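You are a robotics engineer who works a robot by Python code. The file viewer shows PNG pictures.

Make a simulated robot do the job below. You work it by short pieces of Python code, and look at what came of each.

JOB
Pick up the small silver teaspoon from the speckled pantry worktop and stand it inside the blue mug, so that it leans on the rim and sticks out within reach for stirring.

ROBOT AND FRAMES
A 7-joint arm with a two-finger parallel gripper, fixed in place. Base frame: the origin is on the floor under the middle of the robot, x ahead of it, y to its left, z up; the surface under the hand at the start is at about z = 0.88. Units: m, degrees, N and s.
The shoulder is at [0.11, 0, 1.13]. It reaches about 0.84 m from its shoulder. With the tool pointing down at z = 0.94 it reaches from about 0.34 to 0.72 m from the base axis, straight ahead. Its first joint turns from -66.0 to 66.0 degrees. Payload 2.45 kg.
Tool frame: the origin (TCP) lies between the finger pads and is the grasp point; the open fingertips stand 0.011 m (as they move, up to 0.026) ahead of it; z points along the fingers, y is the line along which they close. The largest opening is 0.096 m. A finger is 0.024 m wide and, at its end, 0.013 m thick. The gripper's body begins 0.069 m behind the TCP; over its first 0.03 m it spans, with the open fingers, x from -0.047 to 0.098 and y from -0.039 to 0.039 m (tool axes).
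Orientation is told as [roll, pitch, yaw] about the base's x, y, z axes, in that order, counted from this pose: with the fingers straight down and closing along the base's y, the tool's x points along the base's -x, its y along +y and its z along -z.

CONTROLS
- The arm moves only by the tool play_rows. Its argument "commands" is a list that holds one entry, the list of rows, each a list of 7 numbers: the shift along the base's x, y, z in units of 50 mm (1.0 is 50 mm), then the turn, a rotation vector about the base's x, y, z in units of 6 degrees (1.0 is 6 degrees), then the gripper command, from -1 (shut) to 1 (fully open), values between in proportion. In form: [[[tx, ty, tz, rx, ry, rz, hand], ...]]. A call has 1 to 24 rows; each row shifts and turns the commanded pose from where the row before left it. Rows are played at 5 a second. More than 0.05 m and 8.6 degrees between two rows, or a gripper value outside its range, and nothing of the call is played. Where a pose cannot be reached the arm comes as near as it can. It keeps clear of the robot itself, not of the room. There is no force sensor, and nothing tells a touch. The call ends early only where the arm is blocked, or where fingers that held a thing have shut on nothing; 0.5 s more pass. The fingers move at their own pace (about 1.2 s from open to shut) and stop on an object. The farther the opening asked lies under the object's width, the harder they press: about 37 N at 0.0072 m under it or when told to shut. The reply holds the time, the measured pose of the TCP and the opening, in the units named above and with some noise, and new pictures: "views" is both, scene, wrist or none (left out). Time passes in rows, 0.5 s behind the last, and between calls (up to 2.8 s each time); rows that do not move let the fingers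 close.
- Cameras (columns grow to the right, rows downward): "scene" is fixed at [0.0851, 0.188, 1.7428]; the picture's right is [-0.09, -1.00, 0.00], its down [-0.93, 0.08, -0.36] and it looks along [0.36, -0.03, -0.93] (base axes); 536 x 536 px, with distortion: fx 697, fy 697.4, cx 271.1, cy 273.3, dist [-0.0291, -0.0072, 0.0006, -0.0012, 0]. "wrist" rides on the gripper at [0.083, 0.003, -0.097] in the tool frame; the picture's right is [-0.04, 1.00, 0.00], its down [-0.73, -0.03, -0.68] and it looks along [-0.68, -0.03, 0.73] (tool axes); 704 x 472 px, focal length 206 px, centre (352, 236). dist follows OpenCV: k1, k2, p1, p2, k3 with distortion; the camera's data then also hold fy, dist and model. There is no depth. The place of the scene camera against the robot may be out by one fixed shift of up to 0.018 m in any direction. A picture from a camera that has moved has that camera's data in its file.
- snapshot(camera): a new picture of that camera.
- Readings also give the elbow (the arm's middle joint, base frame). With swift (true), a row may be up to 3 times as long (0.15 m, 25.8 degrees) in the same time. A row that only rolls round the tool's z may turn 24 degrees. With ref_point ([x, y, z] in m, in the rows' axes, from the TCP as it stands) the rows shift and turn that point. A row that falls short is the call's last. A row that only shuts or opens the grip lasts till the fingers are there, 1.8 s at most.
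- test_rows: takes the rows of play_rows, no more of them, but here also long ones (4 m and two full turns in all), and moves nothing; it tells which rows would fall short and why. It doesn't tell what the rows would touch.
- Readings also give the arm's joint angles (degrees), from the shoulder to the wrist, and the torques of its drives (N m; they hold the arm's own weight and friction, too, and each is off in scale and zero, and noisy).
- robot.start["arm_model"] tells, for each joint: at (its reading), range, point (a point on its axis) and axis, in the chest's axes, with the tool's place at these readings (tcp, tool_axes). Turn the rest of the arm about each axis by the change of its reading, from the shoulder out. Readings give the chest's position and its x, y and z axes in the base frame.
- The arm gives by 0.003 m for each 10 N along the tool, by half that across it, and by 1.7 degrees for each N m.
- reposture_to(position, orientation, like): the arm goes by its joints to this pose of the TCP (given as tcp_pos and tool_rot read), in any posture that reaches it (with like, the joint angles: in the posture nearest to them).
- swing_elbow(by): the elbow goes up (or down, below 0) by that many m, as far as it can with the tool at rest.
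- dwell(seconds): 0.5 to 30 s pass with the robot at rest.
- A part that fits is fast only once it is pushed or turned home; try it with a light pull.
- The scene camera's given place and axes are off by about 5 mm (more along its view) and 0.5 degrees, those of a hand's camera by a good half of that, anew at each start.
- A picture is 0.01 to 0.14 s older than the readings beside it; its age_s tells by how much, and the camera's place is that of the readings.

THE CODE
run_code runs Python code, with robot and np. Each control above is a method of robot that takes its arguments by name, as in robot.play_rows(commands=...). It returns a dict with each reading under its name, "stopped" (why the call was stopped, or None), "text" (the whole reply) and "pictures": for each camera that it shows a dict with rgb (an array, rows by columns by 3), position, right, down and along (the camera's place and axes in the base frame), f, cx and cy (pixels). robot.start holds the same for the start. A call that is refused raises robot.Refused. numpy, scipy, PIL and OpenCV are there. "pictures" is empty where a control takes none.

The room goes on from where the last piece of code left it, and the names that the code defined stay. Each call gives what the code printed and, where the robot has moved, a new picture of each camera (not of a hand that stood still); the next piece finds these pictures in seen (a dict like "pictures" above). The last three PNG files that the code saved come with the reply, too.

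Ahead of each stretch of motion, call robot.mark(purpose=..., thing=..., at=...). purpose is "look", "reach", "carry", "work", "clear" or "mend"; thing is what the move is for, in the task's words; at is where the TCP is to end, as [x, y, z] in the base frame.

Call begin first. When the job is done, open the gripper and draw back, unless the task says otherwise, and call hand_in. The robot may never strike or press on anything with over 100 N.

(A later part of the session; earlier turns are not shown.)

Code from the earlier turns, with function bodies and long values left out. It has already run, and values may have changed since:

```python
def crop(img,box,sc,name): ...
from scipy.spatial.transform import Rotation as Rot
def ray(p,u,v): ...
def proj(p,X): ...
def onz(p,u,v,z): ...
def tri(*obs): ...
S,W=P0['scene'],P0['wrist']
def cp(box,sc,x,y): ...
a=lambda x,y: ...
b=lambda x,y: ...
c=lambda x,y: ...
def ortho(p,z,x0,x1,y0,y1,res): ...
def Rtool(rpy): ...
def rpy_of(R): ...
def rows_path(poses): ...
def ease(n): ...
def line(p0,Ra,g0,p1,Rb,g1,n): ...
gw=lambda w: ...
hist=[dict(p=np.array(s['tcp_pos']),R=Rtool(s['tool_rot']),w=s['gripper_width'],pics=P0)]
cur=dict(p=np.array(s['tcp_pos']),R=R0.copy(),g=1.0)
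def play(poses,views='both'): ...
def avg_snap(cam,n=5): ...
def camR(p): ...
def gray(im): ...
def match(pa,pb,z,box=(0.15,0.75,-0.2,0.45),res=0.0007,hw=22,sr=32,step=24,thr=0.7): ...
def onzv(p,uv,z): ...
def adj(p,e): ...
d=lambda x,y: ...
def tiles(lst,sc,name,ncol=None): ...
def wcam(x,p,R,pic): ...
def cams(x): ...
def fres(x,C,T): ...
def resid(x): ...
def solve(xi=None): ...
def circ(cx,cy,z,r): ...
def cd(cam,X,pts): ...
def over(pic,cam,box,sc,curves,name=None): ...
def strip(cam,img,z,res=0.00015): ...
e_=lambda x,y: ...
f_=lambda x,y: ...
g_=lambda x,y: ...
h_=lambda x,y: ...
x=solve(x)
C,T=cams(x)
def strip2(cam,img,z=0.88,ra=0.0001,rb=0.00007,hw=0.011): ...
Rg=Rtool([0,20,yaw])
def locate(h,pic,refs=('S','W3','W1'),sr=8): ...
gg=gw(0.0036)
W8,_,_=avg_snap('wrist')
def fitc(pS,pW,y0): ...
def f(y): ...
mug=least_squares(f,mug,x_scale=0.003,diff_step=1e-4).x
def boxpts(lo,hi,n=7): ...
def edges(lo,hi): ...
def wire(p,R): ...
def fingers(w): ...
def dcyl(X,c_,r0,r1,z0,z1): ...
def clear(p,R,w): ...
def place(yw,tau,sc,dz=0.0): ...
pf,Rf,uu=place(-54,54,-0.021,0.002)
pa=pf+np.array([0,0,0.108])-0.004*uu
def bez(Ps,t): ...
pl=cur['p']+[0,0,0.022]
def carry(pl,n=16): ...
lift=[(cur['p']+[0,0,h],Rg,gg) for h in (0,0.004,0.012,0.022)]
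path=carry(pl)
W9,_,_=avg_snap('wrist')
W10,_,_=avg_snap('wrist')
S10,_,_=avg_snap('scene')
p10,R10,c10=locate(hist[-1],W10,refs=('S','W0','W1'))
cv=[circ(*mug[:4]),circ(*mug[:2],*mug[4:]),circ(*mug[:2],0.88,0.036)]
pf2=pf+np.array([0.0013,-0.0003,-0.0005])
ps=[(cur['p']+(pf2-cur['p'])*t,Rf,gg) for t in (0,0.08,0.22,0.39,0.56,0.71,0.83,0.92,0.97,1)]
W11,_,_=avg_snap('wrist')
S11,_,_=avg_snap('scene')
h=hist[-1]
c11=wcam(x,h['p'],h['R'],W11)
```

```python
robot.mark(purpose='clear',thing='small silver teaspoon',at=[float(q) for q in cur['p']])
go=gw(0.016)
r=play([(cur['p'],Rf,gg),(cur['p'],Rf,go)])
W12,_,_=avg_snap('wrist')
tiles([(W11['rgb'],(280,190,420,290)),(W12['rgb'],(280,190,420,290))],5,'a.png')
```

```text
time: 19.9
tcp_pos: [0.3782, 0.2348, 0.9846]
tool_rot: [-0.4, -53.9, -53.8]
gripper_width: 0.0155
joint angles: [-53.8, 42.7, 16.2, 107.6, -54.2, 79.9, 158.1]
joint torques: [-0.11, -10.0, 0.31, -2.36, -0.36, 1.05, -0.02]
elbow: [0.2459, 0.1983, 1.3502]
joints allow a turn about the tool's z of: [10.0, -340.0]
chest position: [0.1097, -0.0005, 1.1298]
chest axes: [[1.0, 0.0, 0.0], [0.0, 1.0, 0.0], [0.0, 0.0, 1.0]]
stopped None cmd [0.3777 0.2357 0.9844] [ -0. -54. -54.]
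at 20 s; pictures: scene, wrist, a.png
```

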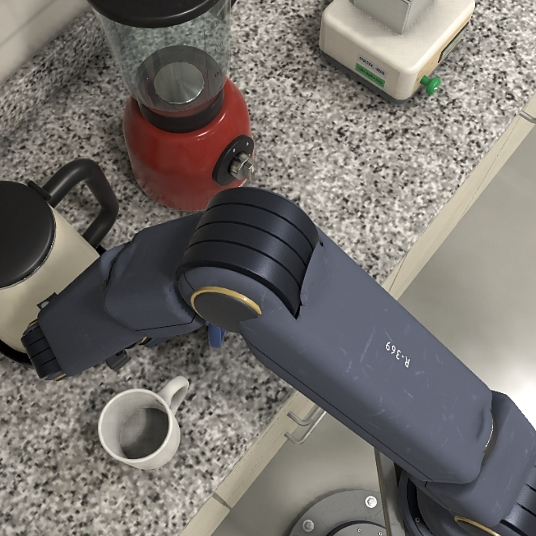

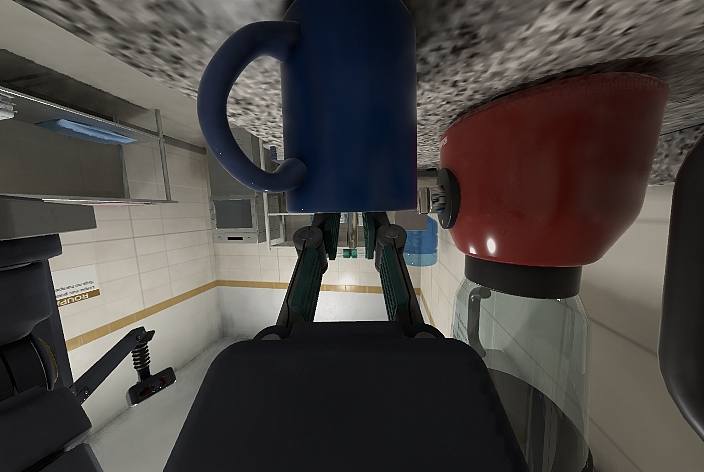

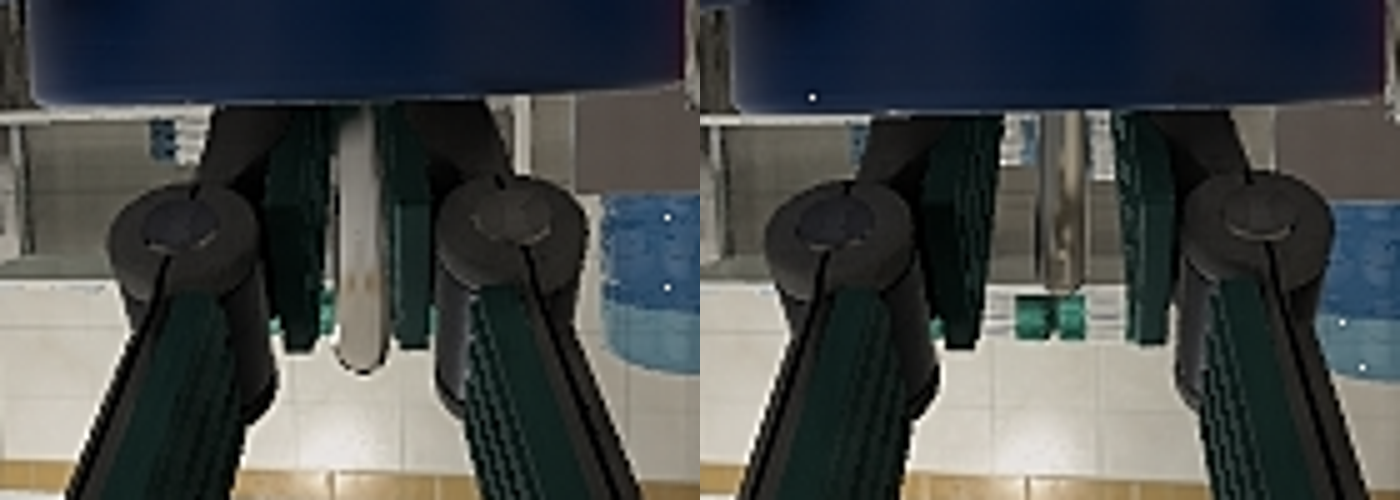

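```python
p0_=cur['p'].copy();pe=np.array([0.345,0.20,1.13]);Re=Rtool([0,-12,-48])
rv=Rot.from_matrix(Re@Rf.T).as_rotvec();ps=[]
for t in ease(11):
    k=np.clip((t-0.12)/0.88,0,1);kg=np.clip((t-0.3)/0.6,0,1)
    ps.append((bez([p0_,p0_+[0,0,0.06]+0.006*uu,pe+[0.015,0.03,-0.03],pe],t),Rot.from_rotvec(rv*k).as_matrix()@Rf,go+(1-go)*kg))
spoon_t=np.zeros((1,3))
hd=np.linspace(np.r_[mug[:2],0.975]-0.035*uu,np.r_[mug[:2],1.008]-0.053*uu,8)
ok=True
for p,R,g in ps:
    w=(g+1)*0.048;cl=clear(p,R,w);F=p+fingers(w)@R.T;ds=np.linalg.norm(F[:,None]-hd,axis=2).min()
    print(p,{k:round(1000*q) for k,q in cl.items()},round(ds*1000));ok&=min(cl.values())>0.0025 and ds>0.008
t_=robot.test_rows(commands=[rows_path(ps)])['text'];print(t_,ok)
if ok and 'every row' in t_:
    robot.mark(purpose='clear',thing='small silver teaspoon',at=[float(q) for q in pe])
    r=play(ps)
    W13,_,_=avg_snap('wrist');S13,_,_=avg_snap('scene');h=hist[-1];c13=wcam(x,h['p'],h['R'],W13)
    uc,vc=proj(c13,np.r_[mug[:2],0.95])[0].astype(int);bx=(int(uc-80),int(max(vc-80,0)),int(uc+80),int(max(vc-80,0)+160));print(bx)
    over(W13,c13,bx,6,cv[:1],'a.png')
```

```text
[0.3777 0.2357 0.9844] {'fing': 3, 'spoon': 30, 'body': 37, 'white': 26, 'kettle': 33, 'blender': 84, 'table': 79} 15
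[0.377  0.2364 0.9946] {'fing': 9, 'spoon': 34, 'body': 46, 'white': 26, 'kettle': 36, 'blender': 85, 'table': 89} 20
[0.3757 0.2368 1.0083] {'fing': 14, 'spoon': 42, 'body': 59, 'white': 26, 'kettle': 38, 'blender': 86, 'table': 103} 27
[0.3738 0.2366 1.0244] {'fing': 25, 'spoon': 55, 'body': 79, 'white': 39, 'kettle': 46, 'blender': 88, 'table': 118} 35
[0.371  0.2353 1.0419] {'fing': 39, 'spoon': 70, 'body': 101, 'white': 66, 'kettle': 58, 'blender': 90, 'table': 134} 43
[0.3676 0.2327 1.0597] {'fing': 56, 'spoon': 86, 'body': 122, 'white': 95, 'kettle': 64, 'blender': 88, 'table': 151} 55
[0.3636 0.2288 1.0769] {'fing': 72, 'spoon': 102, 'body': 144, 'white': 122, 'kettle': 79, 'blender': 86, 'table': 168} 67
[0.3593 0.2236 1.0924] {'fing': 87, 'spoon': 117, 'body': 164, 'white': 138, 'kettle': 92, 'blender': 86, 'table': 183} 78
[0.355  0.2175 1.1058] {'fing': 100, 'spoon': 130, 'body': 181, 'white': 148, 'kettle': 95, 'blender': 86, 'table': 196} 88
[0.351  0.2111 1.1166] {'fing': 112, 'spoon': 140, 'body': 195, 'white': 158, 'kettle': 100, 'blender': 87, 'table': 208} 96
[0.3476 0.2049 1.1246] {'fing': 120, 'spoon': 148, 'body': 206, 'white': 166, 'kettle': 108, 'blender': 88, 'table': 216} 102
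[0.345 0.2   1.13 ] {'fing': 127, 'spoon': 154, 'body': 214, 'white': 172, 'kettle': 115, 'blender': 91, 'table': 222} 106
every row is in reach True
time: 22.6
tcp_pos: [0.3451, 0.198, 1.1294]
tool_rot: [-0.1, -12.2, -47.9]
gripper_width: 0.0961
joint angles: [-27.6, 0.8, 21.3, 116.1, -13.6, 65.3, 102.8]
joint torques: [-0.5, -4.72, 0.1, -4.71, -0.21, 0.11, 0.0]
elbow: [0.1327, 0.0235, 1.4525]
joints allow a turn about the tool's z of: [70.0, -270.0]
chest position: [0.1097, -0.0005, 1.1298]
chest axes: [[1.0, 0.0, 0.0], [0.0, 1.0, 0.0], [0.0, 0.0, 1.0]]
stopped None cmd [0.345 0.2   1.13 ] [  0. -12. -48.]
(313, 15, 473, 175)
at 23 s; pictures: scene, wrist, a.png
```

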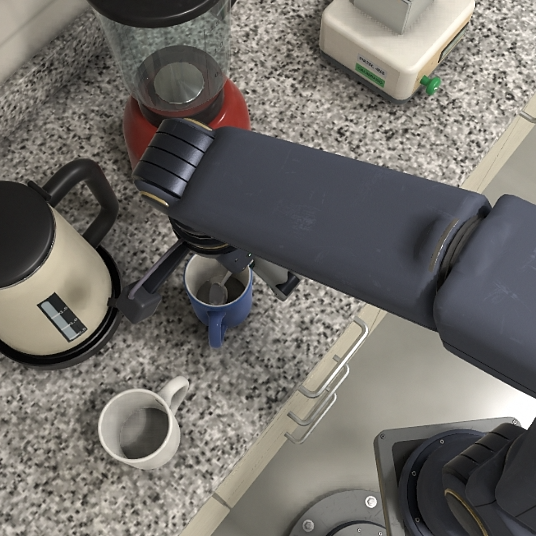

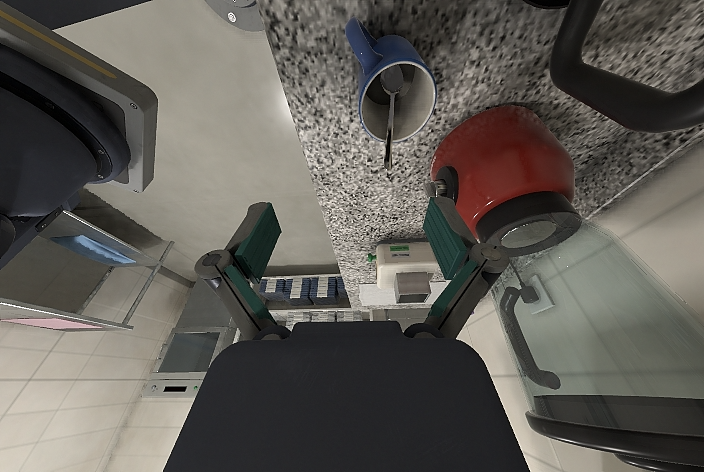

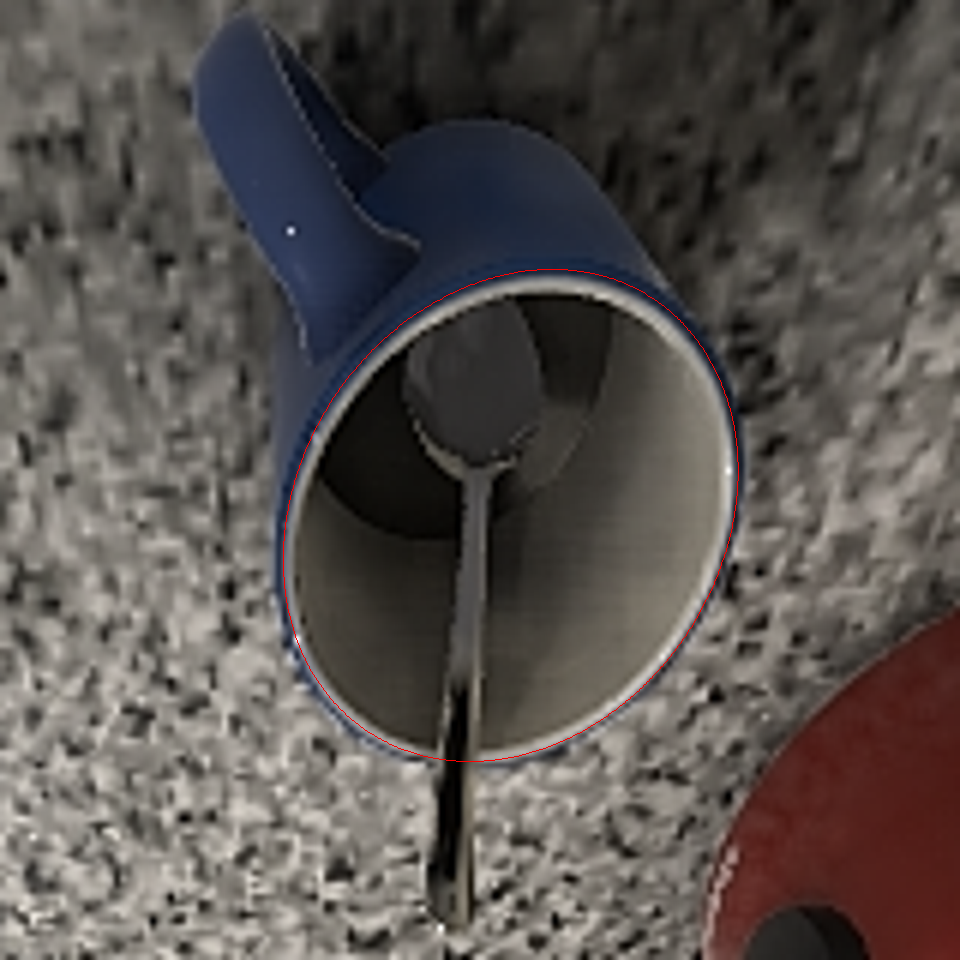

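```python
h=hist[-2];c12=wcam(x,h['p'],h['R'],W12)
X,er=tri((c12,280+(1065-700)/5-.5,190+297/5-.5),(c13,313+452/6-.5,15+930/6-.5));print('handle end',X,er,'over rim',X[2]-mug[2],'from axis',np.linalg.norm(X[:2]-mug[:2]))
W14,_,_=avg_snap('wrist');S14,_,_=avg_snap('scene')
print('change',np.abs(W14['rgb'].astype(float)-W13['rgb'])[60:175,375:410].mean())
tiles([(S['rgb'],(0,120,300,480)),(S14['rgb'],(0,120,300,480))],2,'a.png')
```

```text
handle end [0.4113 0.1875 1.0091] [0.0009, 0.0009] over rim 0.033659716806430096 from axis 0.0525801993517178
change 0.7149482401656315
at 23 s; pictures: a.png
```

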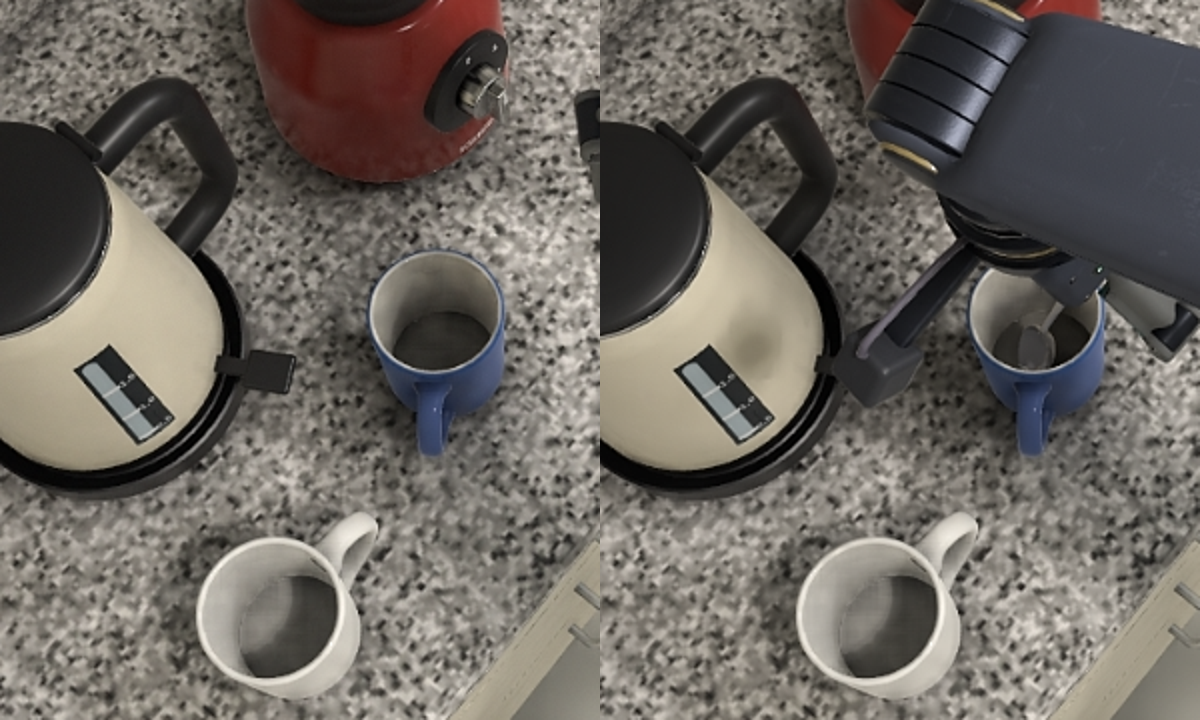

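Request:
hand_in()

```text
Handed in.
```

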